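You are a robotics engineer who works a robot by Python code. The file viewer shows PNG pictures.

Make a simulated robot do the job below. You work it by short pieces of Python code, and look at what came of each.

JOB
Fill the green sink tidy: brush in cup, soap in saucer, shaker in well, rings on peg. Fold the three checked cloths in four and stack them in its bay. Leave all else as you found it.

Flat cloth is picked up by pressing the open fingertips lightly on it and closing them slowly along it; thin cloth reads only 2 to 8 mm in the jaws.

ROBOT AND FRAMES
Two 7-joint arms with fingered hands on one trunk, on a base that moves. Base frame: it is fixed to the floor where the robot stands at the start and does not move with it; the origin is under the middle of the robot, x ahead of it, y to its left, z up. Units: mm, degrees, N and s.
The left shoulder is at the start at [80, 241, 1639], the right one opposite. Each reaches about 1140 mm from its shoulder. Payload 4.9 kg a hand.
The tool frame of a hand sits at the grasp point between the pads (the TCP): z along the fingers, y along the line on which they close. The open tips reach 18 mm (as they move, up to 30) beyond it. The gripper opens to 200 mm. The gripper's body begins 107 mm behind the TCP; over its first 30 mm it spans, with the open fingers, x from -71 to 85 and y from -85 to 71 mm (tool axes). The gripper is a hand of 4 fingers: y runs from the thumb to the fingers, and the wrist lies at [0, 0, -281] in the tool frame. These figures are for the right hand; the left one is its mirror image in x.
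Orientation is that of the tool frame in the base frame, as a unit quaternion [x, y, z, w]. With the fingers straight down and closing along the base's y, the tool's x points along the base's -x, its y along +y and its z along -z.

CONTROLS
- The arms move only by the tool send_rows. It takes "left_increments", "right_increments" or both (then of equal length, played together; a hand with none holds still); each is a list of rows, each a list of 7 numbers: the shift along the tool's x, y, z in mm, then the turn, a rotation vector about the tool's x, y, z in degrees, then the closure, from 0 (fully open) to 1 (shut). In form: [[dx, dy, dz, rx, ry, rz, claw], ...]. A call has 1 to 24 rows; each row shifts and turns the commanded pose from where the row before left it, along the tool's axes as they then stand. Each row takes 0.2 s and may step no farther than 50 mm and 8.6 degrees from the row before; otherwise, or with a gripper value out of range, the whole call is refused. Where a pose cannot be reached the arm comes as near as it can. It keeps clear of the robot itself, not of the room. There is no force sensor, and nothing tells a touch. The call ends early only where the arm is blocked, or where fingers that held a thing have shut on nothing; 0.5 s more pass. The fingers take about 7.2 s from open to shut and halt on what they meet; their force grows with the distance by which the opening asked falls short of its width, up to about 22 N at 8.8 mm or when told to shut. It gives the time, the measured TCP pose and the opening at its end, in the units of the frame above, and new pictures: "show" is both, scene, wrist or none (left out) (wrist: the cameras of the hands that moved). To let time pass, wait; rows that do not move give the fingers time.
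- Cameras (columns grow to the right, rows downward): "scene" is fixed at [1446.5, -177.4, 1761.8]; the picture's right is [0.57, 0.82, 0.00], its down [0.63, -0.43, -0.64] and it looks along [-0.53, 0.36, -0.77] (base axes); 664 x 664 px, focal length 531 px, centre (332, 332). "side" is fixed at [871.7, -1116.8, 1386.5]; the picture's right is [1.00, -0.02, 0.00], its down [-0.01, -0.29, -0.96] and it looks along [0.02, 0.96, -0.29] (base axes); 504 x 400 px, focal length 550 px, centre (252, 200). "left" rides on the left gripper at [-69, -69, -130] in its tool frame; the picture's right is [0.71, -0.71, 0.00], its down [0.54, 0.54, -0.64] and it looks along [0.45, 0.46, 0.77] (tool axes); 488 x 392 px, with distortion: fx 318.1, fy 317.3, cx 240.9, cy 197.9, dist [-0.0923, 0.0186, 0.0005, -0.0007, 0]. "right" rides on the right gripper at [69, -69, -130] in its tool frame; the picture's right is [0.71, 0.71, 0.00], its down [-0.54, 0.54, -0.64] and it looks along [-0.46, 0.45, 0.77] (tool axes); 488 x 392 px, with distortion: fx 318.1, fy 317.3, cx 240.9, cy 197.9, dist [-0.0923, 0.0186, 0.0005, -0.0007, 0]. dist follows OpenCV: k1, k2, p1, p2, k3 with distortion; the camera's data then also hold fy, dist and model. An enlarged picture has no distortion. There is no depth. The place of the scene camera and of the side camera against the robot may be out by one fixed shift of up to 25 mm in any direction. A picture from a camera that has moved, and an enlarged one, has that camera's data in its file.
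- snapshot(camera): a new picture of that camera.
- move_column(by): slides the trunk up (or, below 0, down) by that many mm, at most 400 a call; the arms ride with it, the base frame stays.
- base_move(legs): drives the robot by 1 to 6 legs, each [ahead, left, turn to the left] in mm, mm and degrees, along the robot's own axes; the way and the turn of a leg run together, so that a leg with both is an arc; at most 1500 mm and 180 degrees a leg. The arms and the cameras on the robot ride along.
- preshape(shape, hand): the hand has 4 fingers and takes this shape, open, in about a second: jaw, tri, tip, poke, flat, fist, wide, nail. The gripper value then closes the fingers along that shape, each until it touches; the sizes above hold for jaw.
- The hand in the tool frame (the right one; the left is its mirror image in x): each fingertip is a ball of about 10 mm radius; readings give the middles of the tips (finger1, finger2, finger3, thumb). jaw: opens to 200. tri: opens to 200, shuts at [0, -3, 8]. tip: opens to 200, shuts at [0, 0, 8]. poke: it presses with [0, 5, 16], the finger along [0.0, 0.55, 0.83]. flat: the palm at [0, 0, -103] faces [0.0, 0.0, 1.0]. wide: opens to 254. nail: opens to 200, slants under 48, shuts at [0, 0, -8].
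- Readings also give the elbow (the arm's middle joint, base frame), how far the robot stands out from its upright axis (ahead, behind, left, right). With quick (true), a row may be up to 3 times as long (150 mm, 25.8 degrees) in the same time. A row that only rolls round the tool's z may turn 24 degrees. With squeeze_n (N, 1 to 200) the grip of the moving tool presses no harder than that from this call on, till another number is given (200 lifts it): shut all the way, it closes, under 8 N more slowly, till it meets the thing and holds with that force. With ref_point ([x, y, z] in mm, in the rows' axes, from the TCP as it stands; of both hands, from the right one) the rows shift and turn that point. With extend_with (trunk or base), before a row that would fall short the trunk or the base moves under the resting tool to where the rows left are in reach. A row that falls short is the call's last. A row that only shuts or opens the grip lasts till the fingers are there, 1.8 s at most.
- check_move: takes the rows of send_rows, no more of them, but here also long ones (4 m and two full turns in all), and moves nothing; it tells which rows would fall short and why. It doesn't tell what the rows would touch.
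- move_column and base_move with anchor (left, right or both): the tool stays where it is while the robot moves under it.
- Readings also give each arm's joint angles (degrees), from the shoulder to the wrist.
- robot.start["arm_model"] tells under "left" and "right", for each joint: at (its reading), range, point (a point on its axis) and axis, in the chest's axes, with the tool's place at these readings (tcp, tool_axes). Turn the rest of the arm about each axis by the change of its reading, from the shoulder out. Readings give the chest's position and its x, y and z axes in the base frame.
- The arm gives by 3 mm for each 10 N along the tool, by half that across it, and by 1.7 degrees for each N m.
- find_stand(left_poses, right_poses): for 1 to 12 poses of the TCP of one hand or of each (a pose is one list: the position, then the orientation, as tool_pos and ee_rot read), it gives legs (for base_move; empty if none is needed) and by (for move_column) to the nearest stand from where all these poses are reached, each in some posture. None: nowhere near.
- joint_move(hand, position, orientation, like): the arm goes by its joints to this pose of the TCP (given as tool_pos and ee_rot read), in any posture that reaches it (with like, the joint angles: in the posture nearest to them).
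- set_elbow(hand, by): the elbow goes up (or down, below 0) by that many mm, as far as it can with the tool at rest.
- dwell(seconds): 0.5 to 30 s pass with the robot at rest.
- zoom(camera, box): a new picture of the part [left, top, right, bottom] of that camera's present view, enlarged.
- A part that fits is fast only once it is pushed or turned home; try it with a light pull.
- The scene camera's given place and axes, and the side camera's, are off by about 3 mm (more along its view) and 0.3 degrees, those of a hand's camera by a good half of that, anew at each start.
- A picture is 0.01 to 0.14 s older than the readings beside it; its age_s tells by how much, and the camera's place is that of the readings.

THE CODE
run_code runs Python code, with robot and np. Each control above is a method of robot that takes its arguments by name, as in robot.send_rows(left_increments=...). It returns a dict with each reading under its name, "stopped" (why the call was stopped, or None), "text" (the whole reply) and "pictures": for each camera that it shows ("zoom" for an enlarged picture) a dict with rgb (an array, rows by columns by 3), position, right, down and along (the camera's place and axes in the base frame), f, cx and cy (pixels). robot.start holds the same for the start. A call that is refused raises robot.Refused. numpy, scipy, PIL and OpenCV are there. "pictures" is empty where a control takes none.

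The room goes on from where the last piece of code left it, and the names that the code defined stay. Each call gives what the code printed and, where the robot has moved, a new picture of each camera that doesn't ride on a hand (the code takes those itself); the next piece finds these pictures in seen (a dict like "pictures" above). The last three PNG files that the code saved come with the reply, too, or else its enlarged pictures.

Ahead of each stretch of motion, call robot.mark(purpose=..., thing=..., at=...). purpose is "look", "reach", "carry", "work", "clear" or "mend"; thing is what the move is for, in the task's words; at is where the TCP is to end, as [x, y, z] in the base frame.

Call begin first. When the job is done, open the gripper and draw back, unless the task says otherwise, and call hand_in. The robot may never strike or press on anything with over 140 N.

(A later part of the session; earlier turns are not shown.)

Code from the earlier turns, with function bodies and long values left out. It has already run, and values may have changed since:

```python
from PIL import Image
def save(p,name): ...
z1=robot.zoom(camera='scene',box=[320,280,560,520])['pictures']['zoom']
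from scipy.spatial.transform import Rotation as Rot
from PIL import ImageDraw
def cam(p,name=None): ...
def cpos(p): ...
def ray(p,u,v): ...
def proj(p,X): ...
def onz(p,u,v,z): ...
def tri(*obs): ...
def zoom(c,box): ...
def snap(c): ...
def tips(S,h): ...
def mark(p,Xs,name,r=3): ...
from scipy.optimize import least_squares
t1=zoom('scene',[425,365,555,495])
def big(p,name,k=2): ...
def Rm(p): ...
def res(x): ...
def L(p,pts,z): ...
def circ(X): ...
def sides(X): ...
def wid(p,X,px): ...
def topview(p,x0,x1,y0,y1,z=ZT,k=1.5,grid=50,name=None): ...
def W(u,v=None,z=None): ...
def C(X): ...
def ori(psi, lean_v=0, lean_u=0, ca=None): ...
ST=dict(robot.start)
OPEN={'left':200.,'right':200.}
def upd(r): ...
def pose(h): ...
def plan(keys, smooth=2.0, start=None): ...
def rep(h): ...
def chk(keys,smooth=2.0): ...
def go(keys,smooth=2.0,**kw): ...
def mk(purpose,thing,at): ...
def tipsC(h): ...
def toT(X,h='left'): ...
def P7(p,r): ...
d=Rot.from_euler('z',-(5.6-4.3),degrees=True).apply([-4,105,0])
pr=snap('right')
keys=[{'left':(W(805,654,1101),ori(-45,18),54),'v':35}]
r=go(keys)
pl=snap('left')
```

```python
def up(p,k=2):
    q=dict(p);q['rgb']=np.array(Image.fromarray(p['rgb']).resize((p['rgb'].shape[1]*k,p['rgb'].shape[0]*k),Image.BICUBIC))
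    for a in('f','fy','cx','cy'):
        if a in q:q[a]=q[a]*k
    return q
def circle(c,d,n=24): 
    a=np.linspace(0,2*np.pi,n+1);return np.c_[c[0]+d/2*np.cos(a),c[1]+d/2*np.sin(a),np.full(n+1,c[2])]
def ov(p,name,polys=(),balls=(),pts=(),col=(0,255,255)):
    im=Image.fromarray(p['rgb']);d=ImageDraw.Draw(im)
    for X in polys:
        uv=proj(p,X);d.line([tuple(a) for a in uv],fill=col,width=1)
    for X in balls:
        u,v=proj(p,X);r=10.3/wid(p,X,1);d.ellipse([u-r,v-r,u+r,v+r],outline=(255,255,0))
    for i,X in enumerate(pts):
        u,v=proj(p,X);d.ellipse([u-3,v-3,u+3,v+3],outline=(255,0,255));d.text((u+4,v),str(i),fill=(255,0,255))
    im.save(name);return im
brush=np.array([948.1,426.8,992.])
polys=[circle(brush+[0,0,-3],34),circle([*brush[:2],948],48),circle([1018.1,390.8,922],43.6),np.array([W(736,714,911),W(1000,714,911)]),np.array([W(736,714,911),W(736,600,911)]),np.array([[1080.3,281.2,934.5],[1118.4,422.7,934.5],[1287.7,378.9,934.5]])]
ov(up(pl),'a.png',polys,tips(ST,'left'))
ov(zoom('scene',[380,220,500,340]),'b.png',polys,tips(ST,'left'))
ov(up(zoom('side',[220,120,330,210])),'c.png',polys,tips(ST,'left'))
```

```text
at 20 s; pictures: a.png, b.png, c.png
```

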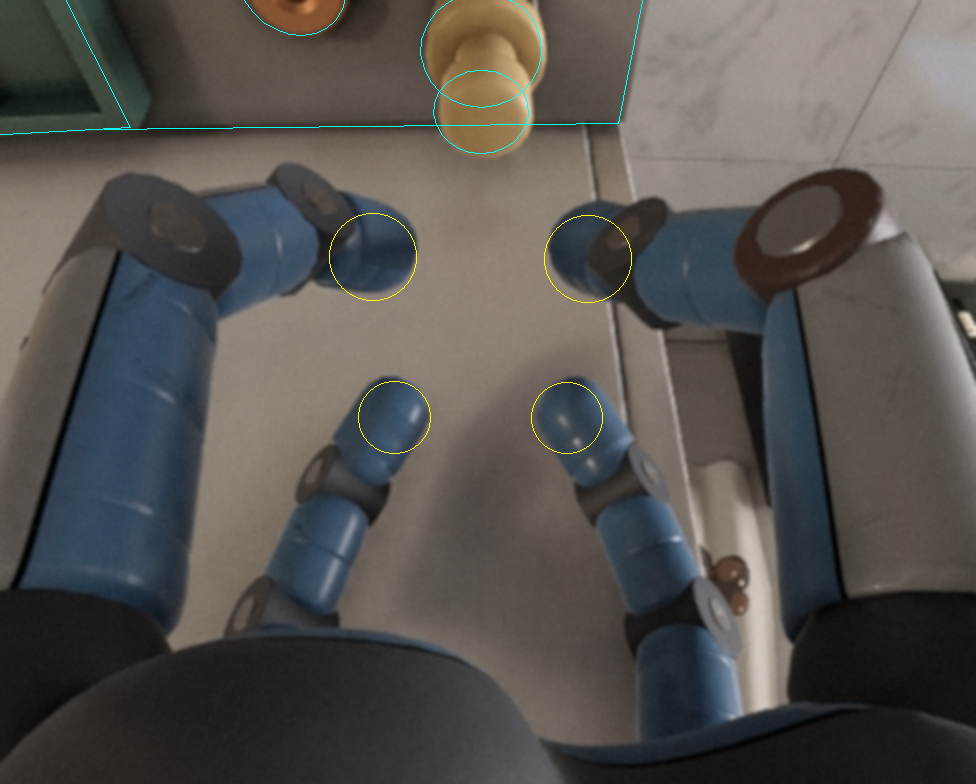

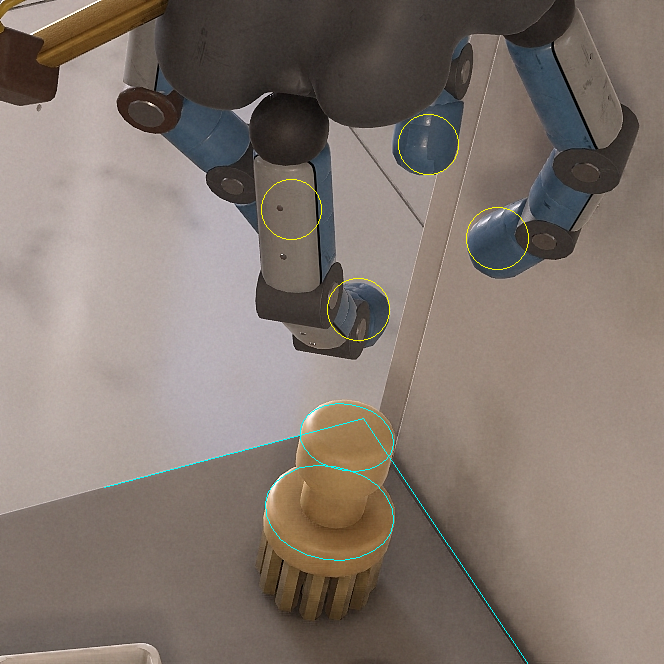

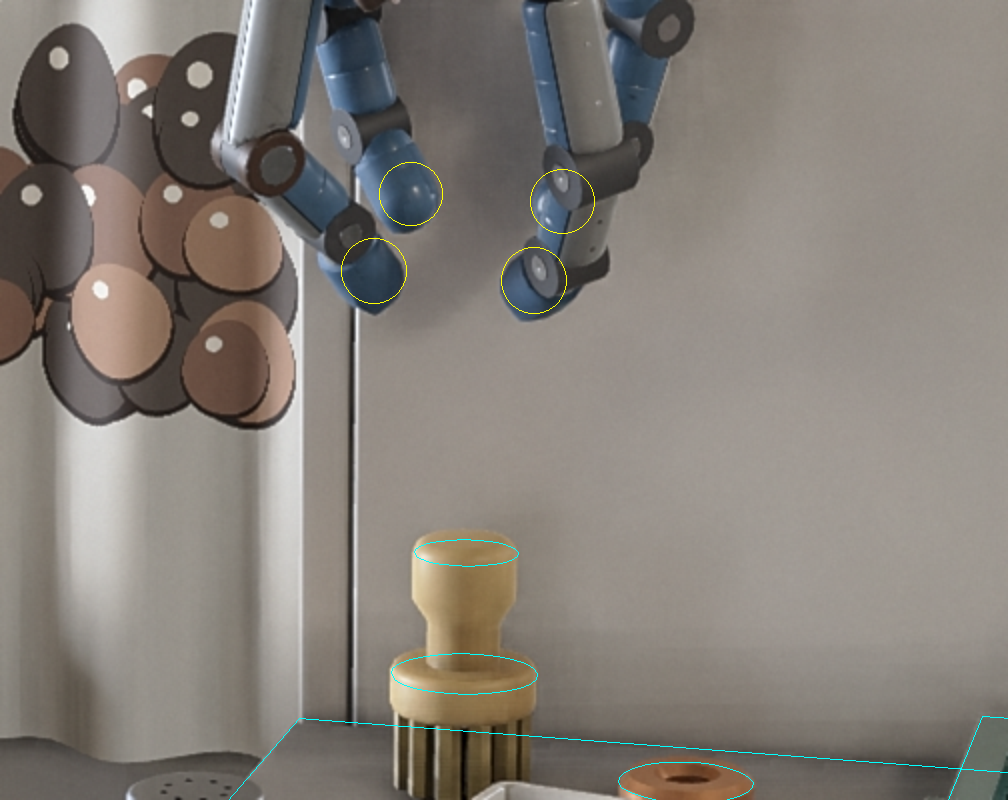

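```python
mk('reach','brush',W(805,655,987))
r=upd(robot.move_column(by=-114));print(r['stopped']);rep('left');rep('right')
def grip(h,o,n=None,**kw):
    n=n or int(np.ceil(abs(OPEN[h]-o)/5.6/9))
    r=upd(robot.send_rows(**{h+'_increments':[[0,0,0,0,0,0,float(np.clip(1-o/200,0,1))]]*n},**kw));OPEN[h]=o
    print('grip',r['stopped'],ST['clock'],ST[h+'_grip_width'],ST[h+'_fingertips']);return r
r=grip('left',22);rep('left')
ov(up(snap('left')),'a.png',polys);ov(up(zoom('side',[220,150,330,240])),'b.png',polys)
```

```text
None
left tcp [804.3 654.9 987.5] zaxis [ 0. 18.] psi -46.3 w 53.4 elbow [ 505.6  296.  1163. ] q [-44.7, 34.8, 78.8, 103.4, -48.1, -94.0, -3.6]
right tcp [ 672.  -202.7  967.1] zaxis [10.1  0.5] psi 2.4 w 80.0 elbow [ 300.3 -448.6 1340. ] q [98.1, 68.3, -122.8, 128.0, 45.6, -72.6, -48.7]
grip None 22.6 34.3 [[-22.8, 0.6, 6.4], [-0.2, 24.1, 6.2], [24.3, -0.2, 6.0], [-0.3, -22.8, 7.4]]
left tcp [804.6 654.6 987.1] zaxis [ 0. 18.] psi -46.3 w 34.3 elbow [ 505.6  296.  1163. ] q [-44.8, 34.8, 78.8, 103.4, -48.0, -94.0, -3.5]
at 23 s; pictures: scene, side, a.png, b.png
```

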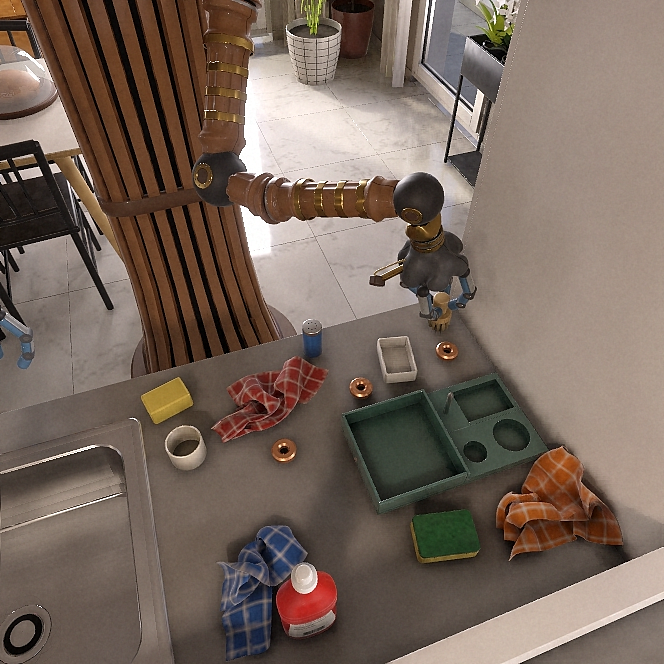

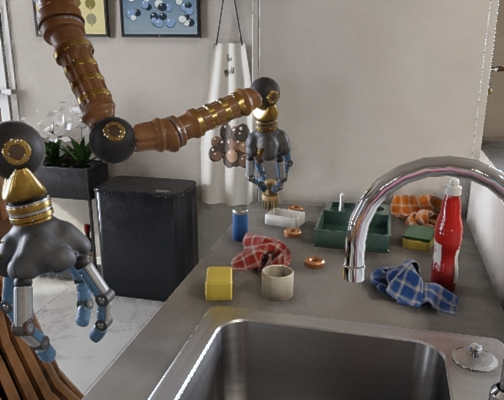

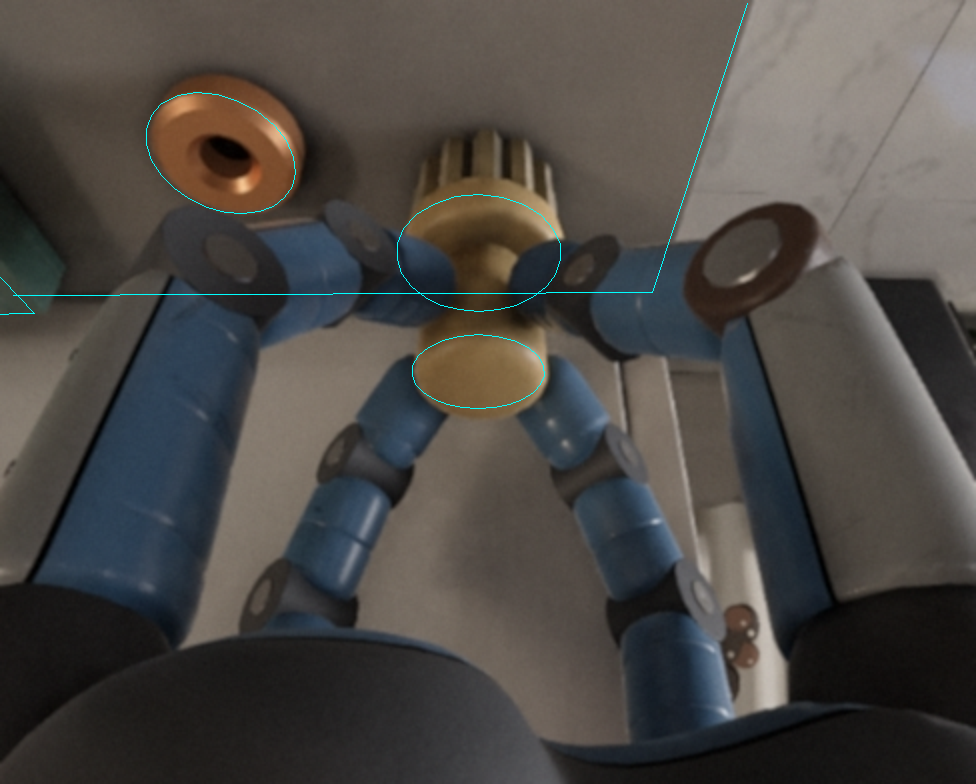

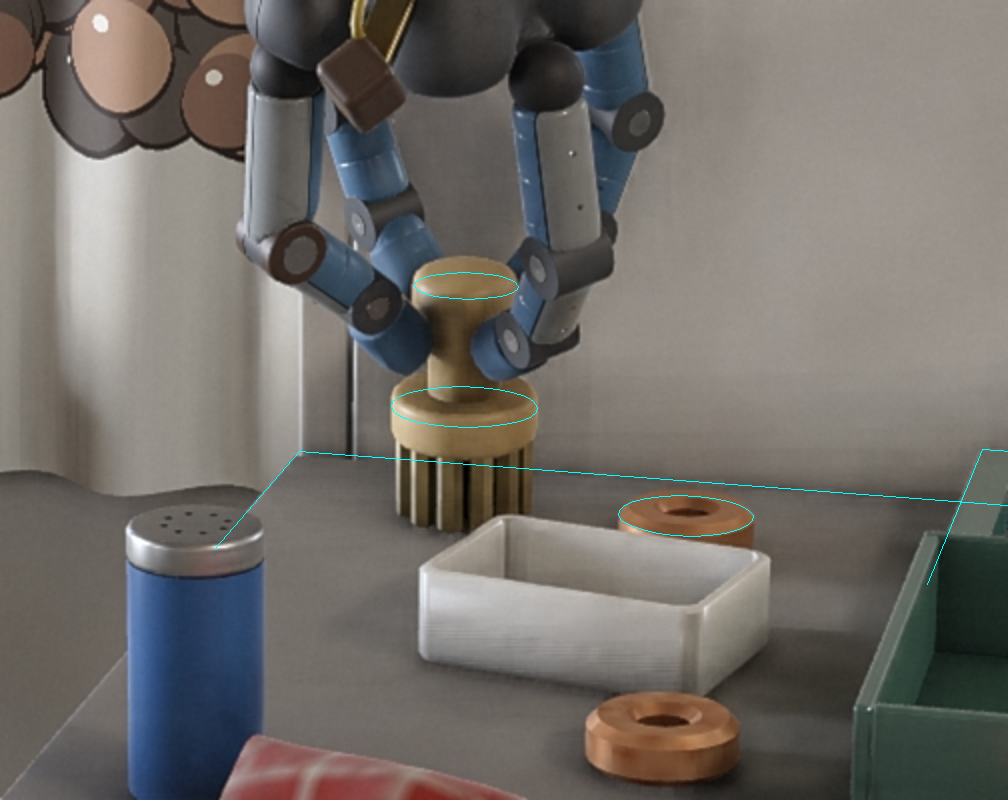

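```python
mk('carry','brush',W(936,105,995))
p,r0=pose('left')
go([{'left':(p+W(5,-25,65),r0,None),'v':30}])
r=upd(robot.base_move(legs=[[-3,0,-22]]));print(r['stopped'],ST['clock'],ST['robot x, y, heading'],C([*ST['robot x, y, heading'][:2],0]));rep('left');rep('right')
```

```text
rows 5 t 24.0
left tcp [ 809.7  629.6 1052.7] zaxis [ 0.1 17.9] psi -46.3 w 33.9 elbow [ 521.4  279.5 1181. ] q [-44.9, 38.1, 74.3, 108.4, -52.6, -100.4, -5.6]
stopped in leg 1: the robot was blocked (the scanner: something stands in the base's way); the commanded pose is now the measured one 26.3 [257.8, 138.3, -13.2] [213.2 200.3   0. ]
left tcp [ 813.8  623.  1052.3] zaxis [ 0.2 17.9] psi -47.0 w 33.9 elbow [ 523.2  276.8 1181. ] q [-44.8, 38.1, 74.3, 108.0, -52.6, -100.2, -5.5]
right tcp [ 667.4 -207.3  966.8] zaxis [10.1  0.6] psi 1.9 w 80.0 elbow [ 295.2 -448.9 1339. ] q [97.9, 68.2, -122.8, 128.0, 45.6, -72.7, -48.6]
at 26 s; pictures: scene, side
```

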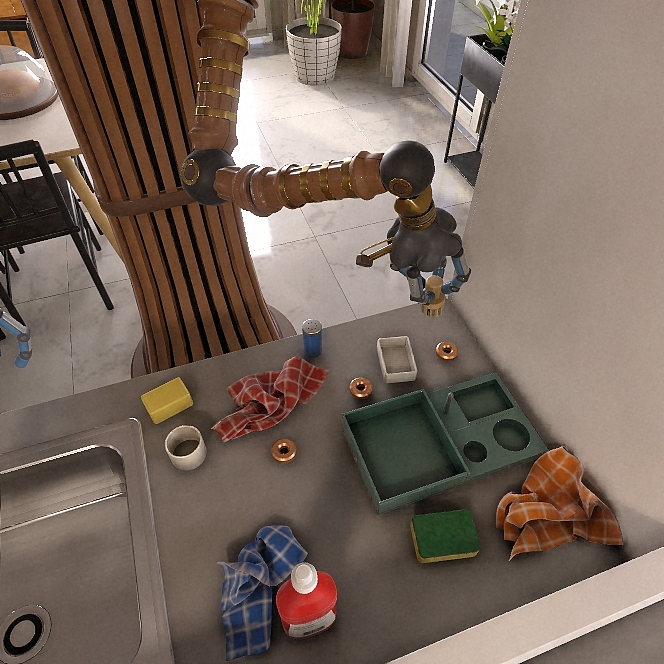

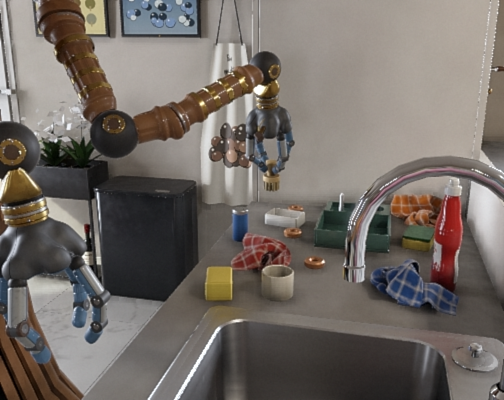

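```python
def zat(p,u,v,XY):
    o,d=ray(p,u,v);t=((np.array(XY[:2])-o[:2])@d[:2])/(d[:2]@d[:2]);return (o+d*t)[2]
print('recess floor',zat(t1,353,95,[1128.9,412.1]),'bay floor',zat(z1,280,337,onz(z1,281,307,955.5)))
for z in(912,914,916,918):
    print(z,circ(L(t1,[(358,322),(385,303),(415,297),(450,303),(490,323),(515,355)],z)),circ(L(t1,[(203,428),(222,413),(245,410),(275,418),(298,440)],z)))
cupC=C([932.4,-138.2,960.6]);print(cupC)
p,r0=pose('left');offb=C(p)-np.array([804.3,657.6,0]);print(offb)
mk('carry','brush',W(936.6,105,992))
keys=[{'left':(W(880,420,1068),r0,None)},{'left':(W(cupC[0]+0.3,cupC[1]-3,1052),r0,None)}]
chk(keys);go(keys)
polys=[circle([932.4,-138.2,960.6],61.4),circle([932.4,-138.2,960.6],55.7)]
b1=up(snap('left'));b2=zoom('scene',[120,370,240,490]);b3=up(zoom('side',[220,200,340,310]))
ov(b1,'a.png',polys);ov(b2,'b.png',polys,tips(ST,'left'));ov(b3,'c.png',polys,tips(ST,'left'))
```

```text
recess floor 918.3921537376297 bay floor 920.6032734528238
912 (array([1228.5,  354.6]), np.float64(62.29489656503035)) (array([1215.8,  277.8]), np.float64(37.86177601818004))
914 (array([1229. ,  353.4]), np.float64(62.149854920536754)) (array([1216.3,  276.7]), np.float64(37.77362217949756))
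916 (array([1229.5,  352.1]), np.float64(62.00481327594036)) (array([1216.9,  275.7]), np.float64(37.685468340886196))
918 (array([1229.9,  350.9]), np.float64(61.85977163137594)) (array([1217.4,  274.6]), np.float64(37.59731450244787))
[936.4 107.8 960.6]
[   9.5  -34.6 1052.3]
rows 14
every row is in reach
left fingertips at the last pose, as now bent (base frame): [[945.0, -159.0, 1041.0], [954.0, -128.0, 1050.0], [921.0, -119.0, 1051.0], [914.0, -150.0, 1040.0]]
rows 14 t 29.6
left tcp [ 937.8  104.4 1051.5] zaxis [ 0.2 18.2] psi -46.9 w 33.9 elbow [ 533.5  126.4 1321. ] q [-59.1, 60.2, 61.8, 56.1, -67.7, -96.2, 53.1]
at 30 s; pictures: scene, side, a.png, b.png, c.png
```

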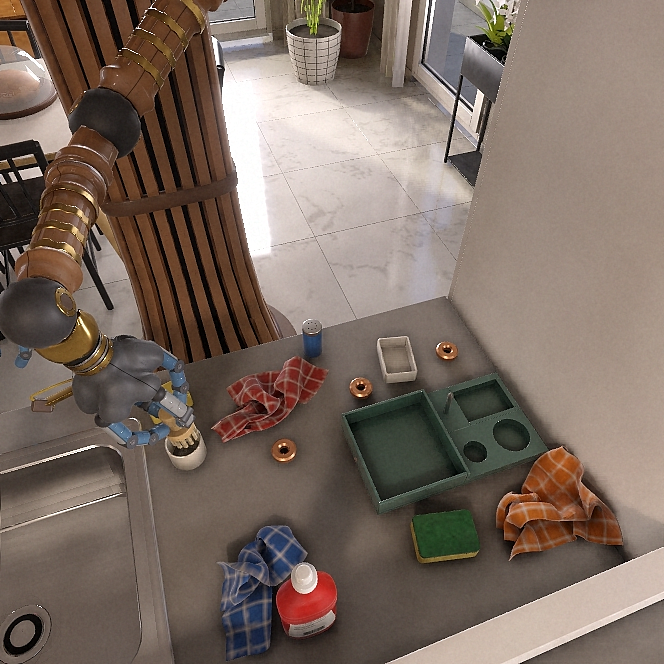

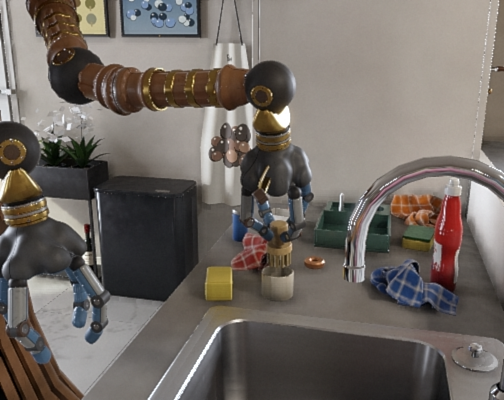

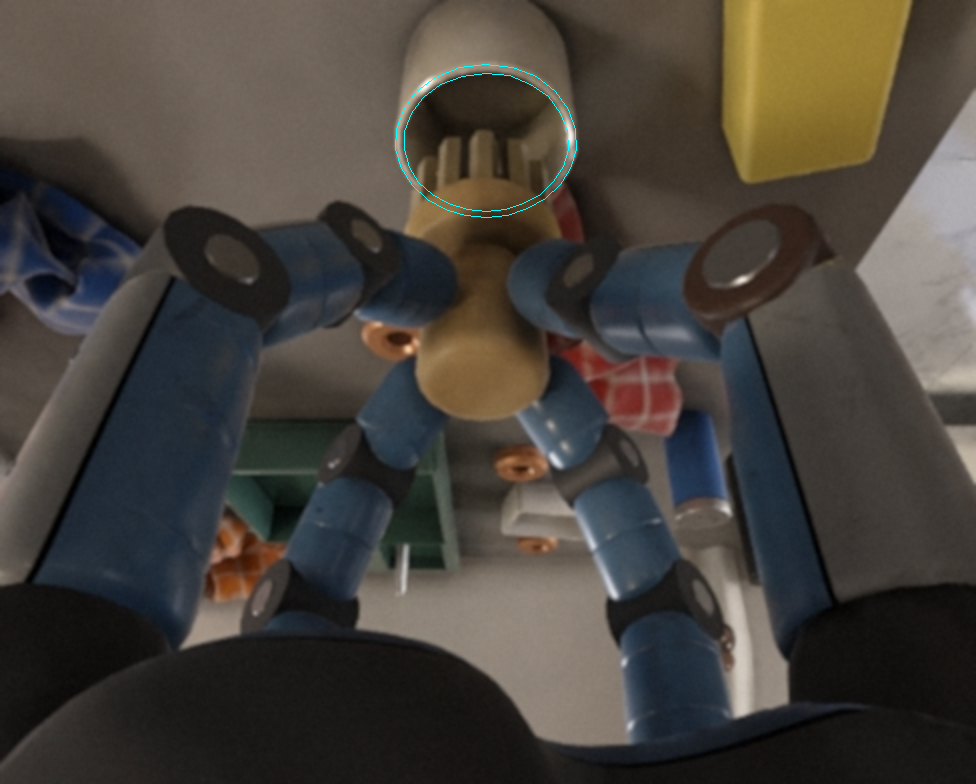

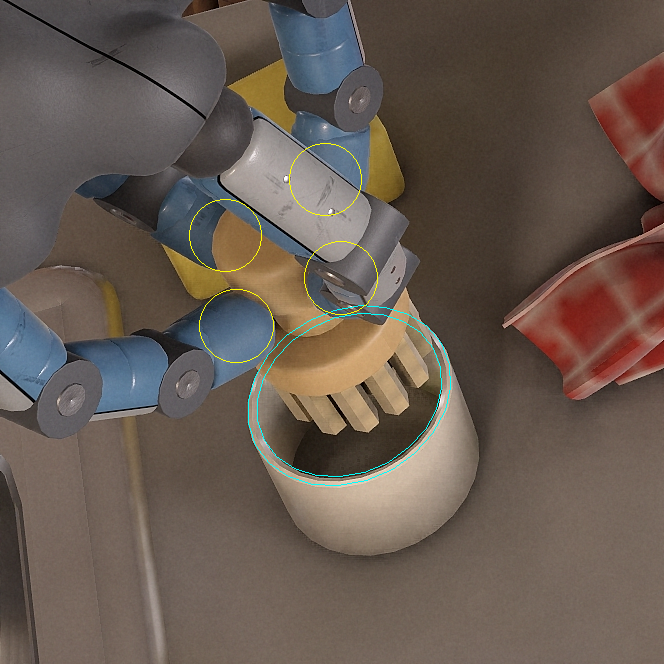

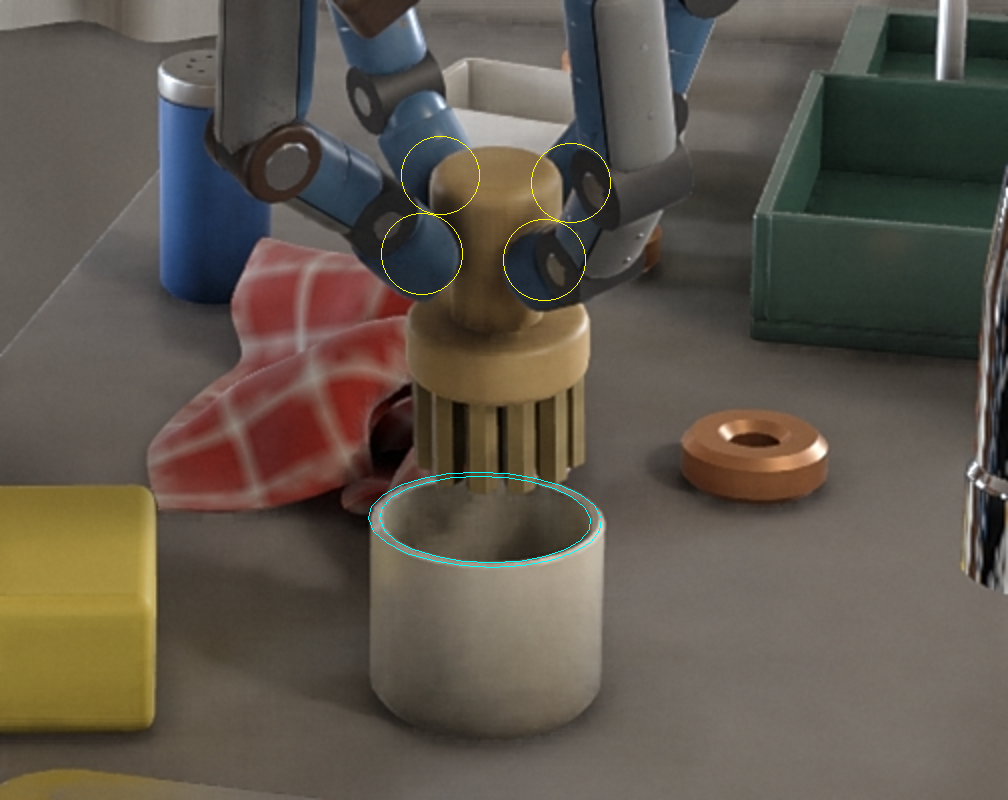

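```python
def fitcirc(obs,c0,d0,fixd=False,fixz=False):
    def f(x):
        r=[]
        for p,pts in obs:
            uv=proj(p,circle(x[:3],x[3],360));s=wid(p,x[:3],1)
            for q in pts:
                dd=np.linalg.norm(uv-q,axis=1);i=dd.argmin();t=uv[(i+1)%360]-uv[i-1 if i>0 else 359];t/=np.linalg.norm(t)
                r.append(((q-uv[i])@np.array([-t[1],t[0]]))*s)
        return np.r_[r,(x[3]-d0)*(10 if fixd else 0.01),(x[2]-c0[2])*(10 if fixz else 0.01)]
    s=least_squares(f,np.r_[c0,d0],diff_step=None,x_scale=1.0);return C(s.x[:3]),round(s.x[3],1),np.round(s.fun[:-2],1)
print(fitcirc([(b2,[(300,419),(332,433),(367,431),(398,413),(424,386)]),(b3,[(419,466),(445,481),(480,493),(520,493),(555,483),(582,463)]),(b1,[(425,157),(450,138),(484,130),(516,140),(541,160)])],W(938,110,978),44))
print(fitcirc([(b2,[(265,375),(290,392),(325,396),(365,382),(395,355)]),(b3,[(408,365),(440,392),(498,402),(555,392),(589,360)]),(b1,[(415,215),(440,190),(484,180),(525,192),(552,215)])],W(938,110,1000),48))
```

```text
(array([938. , 112.4, 976.1]), np.float64(44.2), array([-0.7, -0.5, -0.2, -0.6,  0.4, -0.8, -0.8,  0.5,  0.5, -0.1,  0.7,
        0. ,  0.2,  0.9,  0.1,  0.3]))
(array([ 937.8,  110.8, 1002.9]), np.float64(46.8), array([-0.6, -0.3, -0.1, -0.3, -0.4, -0.5,  0.2,  0.6, -0.2,  1.5, -0.7,
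        0.4,  0.8,  0.1,  0.1]))
at 30 s; pictures: none, as the robot has not moved
```

```python
p,r0=pose('left');q=p+W(-1.5,-3.9,0)
mk('carry','brush',q+[0,0,-59])
go([{'left':(q+[0,0,-8],r0,None),'v':8},{'left':(q+[0,0,-59],r0,None),'v':14}])
mk('reach','cup',W(936.4,105.8,954.2))
p,r0=pose('left')
go([{'left':(p,r0,50)},{'left':(W(936.4,105,993),ori(-45,17),80)},{'left':(W(936.4,105.8,954.2),ori(-45,17),80),'v':14}])
print(tipsC('left'))
b1=up(snap('left'));b3=up(zoom('side',[220,200,340,310]))
ov(b1,'a.png',polys);ov(b3,'c.png',polys,tips(ST,'left'))
```

```text
rows 7 t 31.5
left tcp [936.5 100.4 992.8] zaxis [ 0.3 18.1] psi -46.9 w 33.9 elbow [ 539.5  142.5 1306. ] q [-57.0, 58.0, 61.8, 49.4, -65.7, -91.4, 57.7]
rows 16 t 36.0
left tcp [935.8 105.4 954. ] zaxis [ 0. 17.] psi -46.2 w 79.2 elbow [ 545.4  155.4 1295. ] q [-55.2, 56.4, 61.9, 45.9, -63.9, -88.0, 59.9]
[[971.4  73.6 936.2]
 [970.8 141.5 956.7]
 [900.7 140.8 956.9]
 [900.8  73.7 935.6]]
at 36 s; pictures: scene, side, a.png, c.png
```

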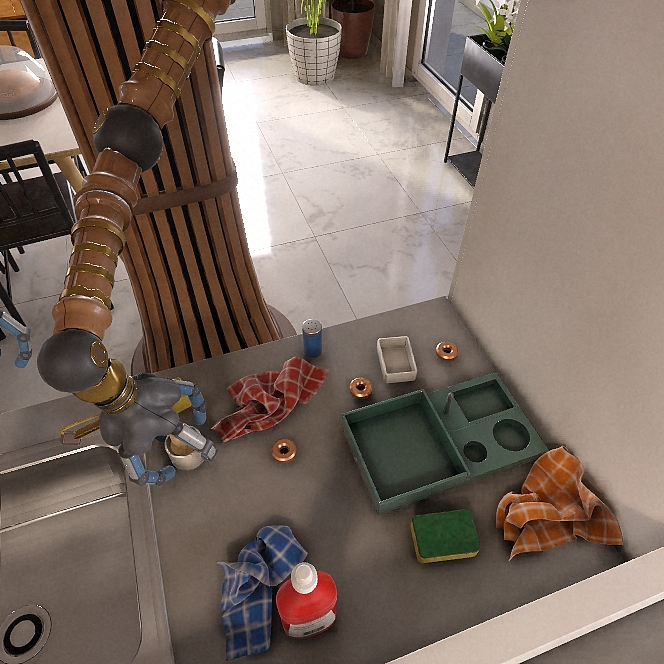

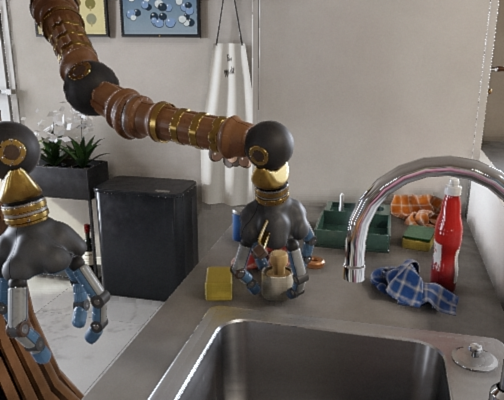

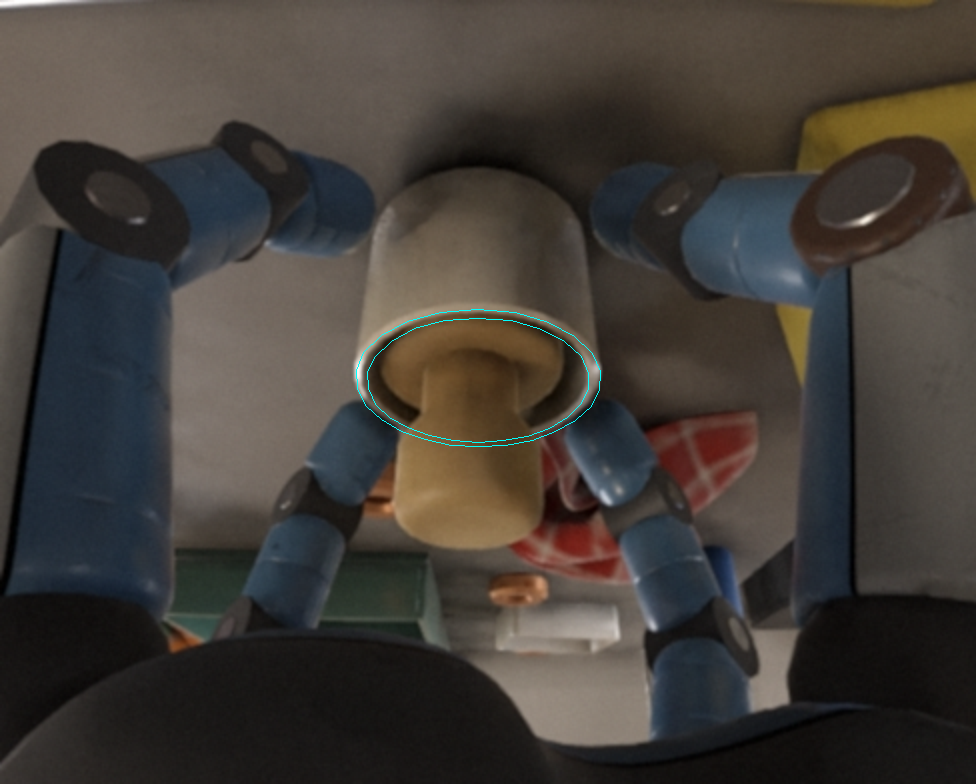

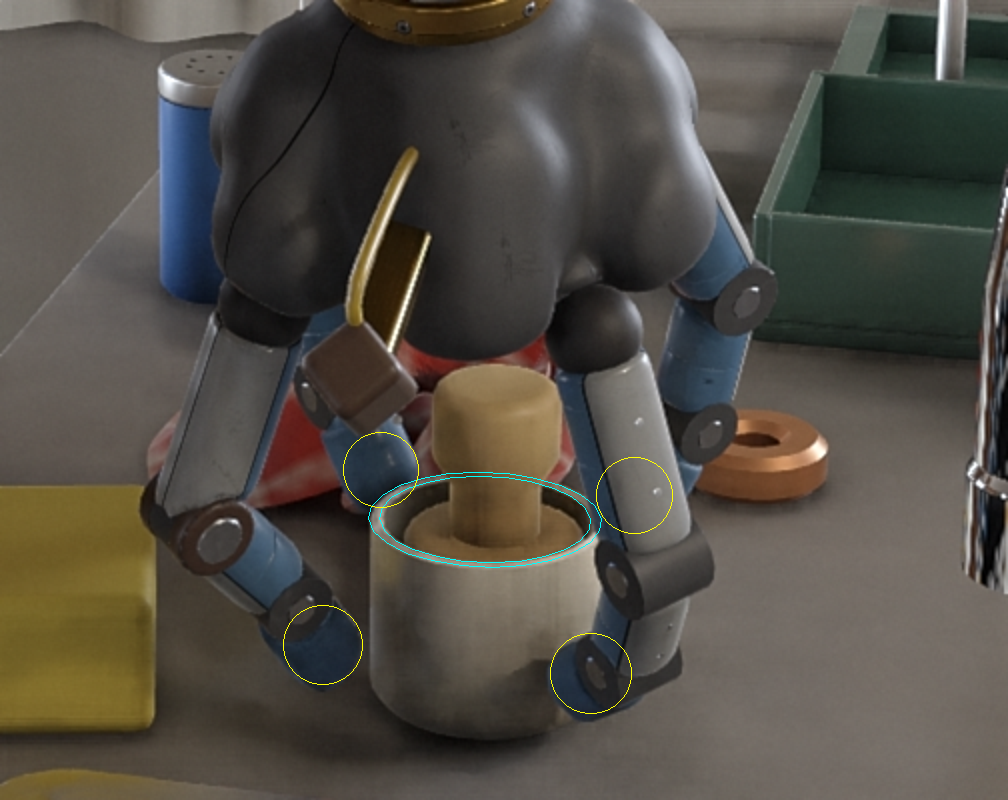

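```python
grip('left',48);print(tipsC('left'));rep('left')
p,r0=pose('left');pg=C(p)
mk('carry','cup with the brush',W(1098,652,962))
go([{'left':(p+[0,0,45],r0,None),'v':25},{'left':(W(1010,300,1025),r0,None)}])
r=upd(robot.move_column(by=-150,anchor='both'));print(r['stopped'],ST['chest position']);rep('left');rep('right')
b1=up(snap('left'));b2=zoom('scene',[200,350,380,530]);b3=up(zoom('side',[260,150,400,270]))
save(b1,'a.png');save(b2,'b.png');save(b3,'c.png')
```

```text
grip None 37.9 59.3 [[-37.0, -1.1, 6.8], [0.5, 37.3, 7.1], [35.3, -0.9, 7.2], [-1.1, -36.2, 7.6]]
[[961.3  82.4 940.5]
 [961.8 133.8 955.9]
 [910.2 131.5 955. ]
 [911.1  83.1 939.8]]
left tcp [935.8 106.1 954.8] zaxis [ 0.1 17. ] psi -46.2 w 59.3 elbow [ 544.4  155.2 1294. ] q [-55.4, 56.3, 62.0, 46.4, -63.8, -88.1, 59.6]
rows 9 t 40.2
left tcp [1010.4  299.7 1024.6] zaxis [ 0.1 16.9] psi -46.2 w 59.3 elbow [ 593.   205.5 1297. ] q [-44.8, 56.7, 62.0, 59.4, -64.3, -91.2, 37.6]
None [259.3, 128.5, 1377.2]
left tcp [1010.8  299.8 1025.4] zaxis [ 0.1 17. ] psi -46.2 w 59.3 elbow [ 606.1  175.9 1205. ] q [-46.6, 64.7, 59.2, 68.5, -70.6, -101.7, 29.5]
right tcp [ 667.7 -207.3  967.3] zaxis [10.1  0.6] psi 1.9 w 80.0 elbow [ 303.5 -475.7 1267. ] q [97.0, 77.2, -106.7, 139.4, 61.9, -82.0, -45.0]
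at 43 s; pictures: scene, side, a.png, b.png, c.png
```

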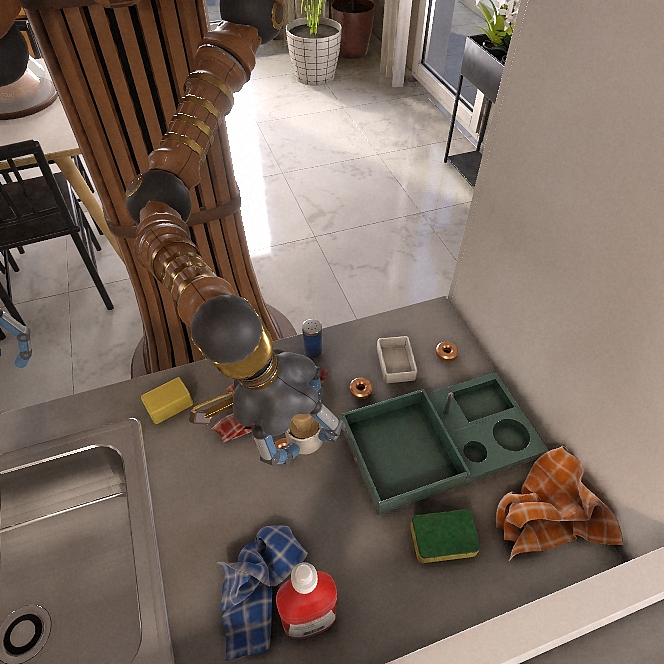

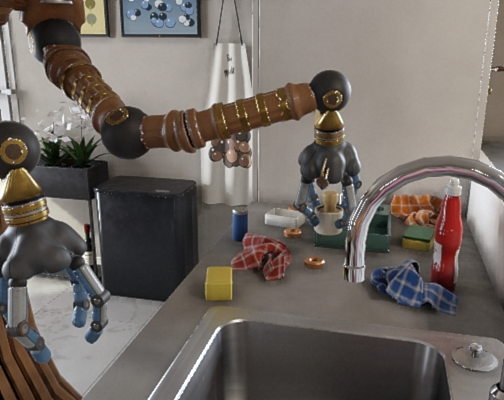

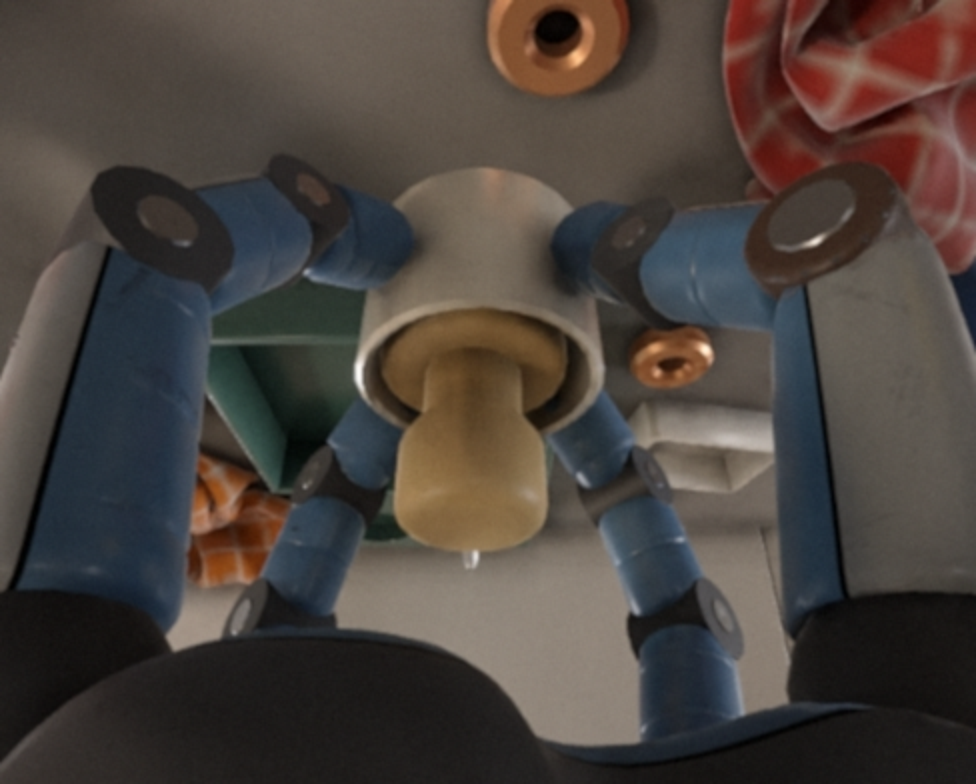

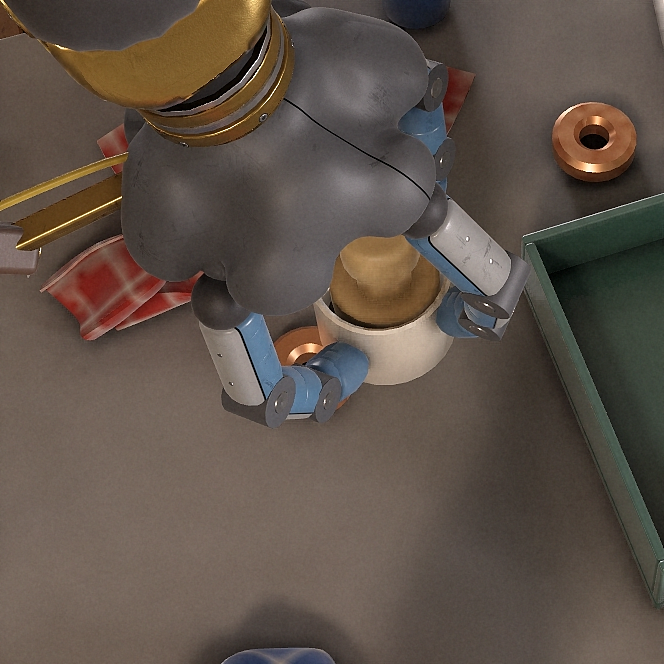

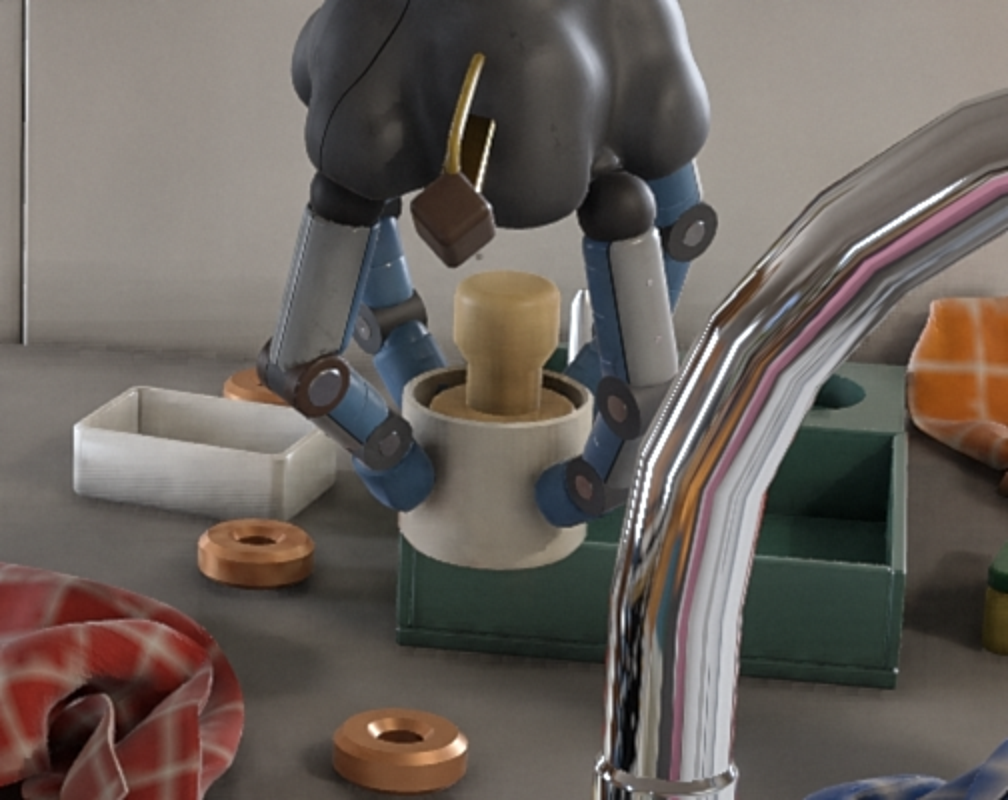

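```python
rim=fitcirc([(b1,[(356,372),(378,324),(480,300),(580,325),(605,372),(590,412),(368,405)]),(b3,[(402,395),(440,416),(495,423),(555,418),(593,398)]),(b2,[(314,303),(335,323),(375,334),(415,323)])],W(1010,302,1031),61.4)
bot=fitcirc([(b1,[(400,200),(440,175),(485,168),(530,177),(565,200)]),(b3,[(403,540),(440,561),(490,569),(545,563),(582,543)]),(b2,[(365,381),(390,384),(420,375),(445,350)])],W(1010,302,982),60)
print(rim,bot);print(C([1230.2,347.8,935]))
```

```text
(array([1010.7,  298.5, 1033.3]), np.float64(61.6), array([-0.3,  1.6,  0.4,  0.8, -0.7,  0.3,  0. ,  0. ,  0. , -0.3, -0.9,
        0.4, -0.7, -0.7, -0.3, -0.1])) (array([1010.5,  301.8,  983. ]), np.float64(58.5), array([-0. , -0.1, -0.1, -0.1,  0. ,  0.1,  0.3,  0.5, -0.3,  0.9, -0.2,
       -0.1, -0.2, -0.3]))
[1098.3  654.3  935. ]
at 43 s; pictures: none, as the robot has not moved
```

```python
cb=toT(W(bot[0]));ct=toT(W(rim[0]));print(cb,ct)
def tcp_for(X,pt,r): return np.array(X)-r.apply(pt)
rc=ori(-45,15,0)
keys=[{'left':(tcp_for(W(1094,470,985),cb,rc),rc,None)},{'left':(tcp_for(W(1098,630,975),cb,rc),rc,None),'v':35},{'left':(tcp_for(W(1098.3,653.5,947),cb,rc),rc,None),'v':15}]
chk(keys+[{'left':(tcp_for(W(1098.3,653.5,920),cb,rc),rc,None),'v':15}]);go(keys)
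def fromT(pt,h='left'):
    p,r=pose(h);return p+r.apply(pt)
hole=np.array([1230.2,347.8,935]);well=np.array([1218,271.7,935])
polys=[circle(hole,64.5),circle(well,41),circle(fromT(cb),59)]
b1=up(snap('left'));b2=zoom('scene',[460,370,580,490])
ov(b1,'a.png',polys);ov(b2,'b.png',polys,tips(ST,'left'));print(C(fromT(cb)))
```

```text
[-7.1 -7.8 41.1] [ 0.9  0.7 -8. ]
rows 16
every row is in reach
left fingertips at the last pose, as now bent (base frame): [[1249.0, 315.0, 946.0], [1263.0, 365.0, 960.0], [1212.0, 377.0, 960.0], [1199.0, 330.0, 947.0]]
rows 14 t 46.2
left tcp [1098.7  652.5  988.1] zaxis [-0.3 14.8] psi -46.2 w 59.3 elbow [ 717.7  420.1 1250. ] q [-9.4, 71.0, 59.5, 42.3, -67.8, -87.9, 16.3]
[1097.9  652.8  945.7]
at 46 s; pictures: scene, side, a.png, b.png
```

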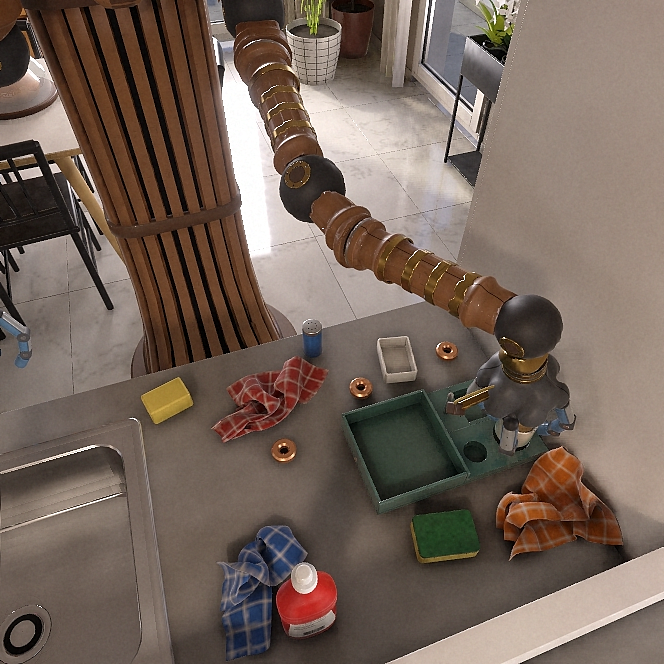

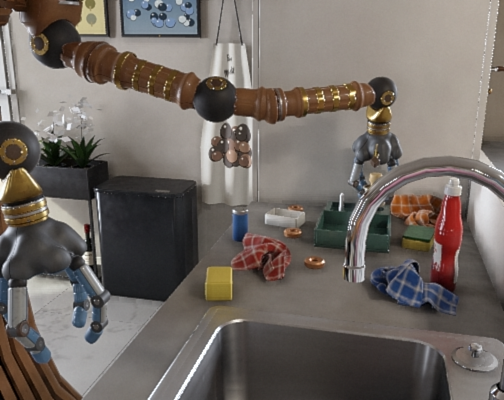

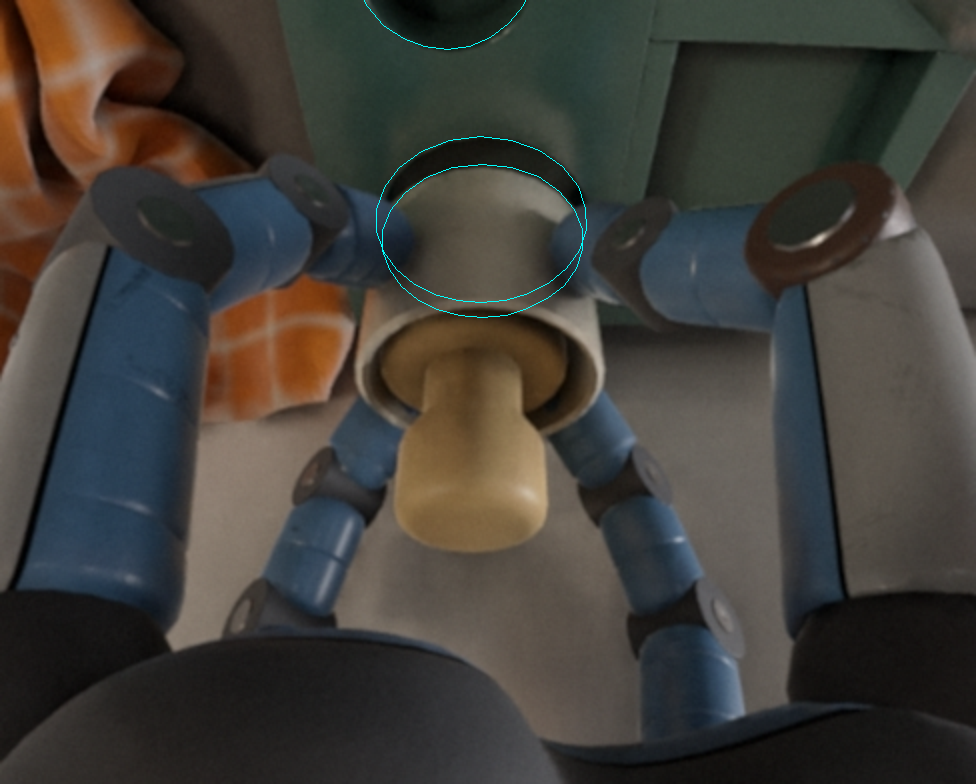

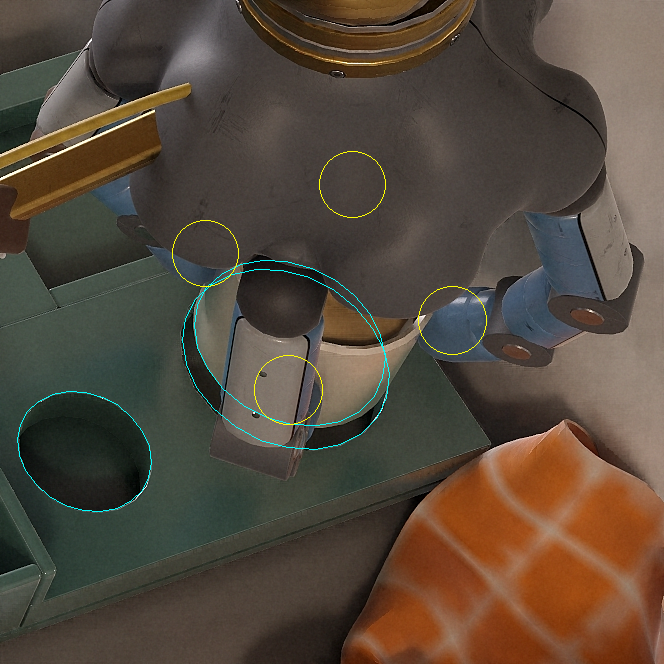

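```python
p,r0=pose('left');q=p+W(0.1,1.3,0)
go([{'left':(q+[0,0,-5],r0,None),'v':5},{'left':(q+[0,0,-25],r0,None),'v':7}])
print(C(fromT(cb)),tipsC('left'))
b1=up(snap('left'));b2=zoom('scene',[460,370,580,490])
polys=[circle(hole,64.5),circle(well,41),circle(fromT(ct),61.4)]
ov(b1,'a.png',polys);ov(b2,'b.png',polys,tips(ST,'left'))
```

```text
rows 6 t 48.6
left tcp [1098.9  654.1  962.1] zaxis [-0.3 14.8] psi -46.2 w 59.7 elbow [ 714.4  428.5 1241. ] q [-8.4, 69.8, 59.3, 39.8, -67.0, -85.9, 17.9]
[1098.2  654.4  919.7] [[1124.2  629.7  948.5]
 [1125.1  681.7  961.9]
 [1072.5  680.6  962.2]
 [1074.   630.7  948.2]]
at 49 s; pictures: scene, side, a.png, b.png
```

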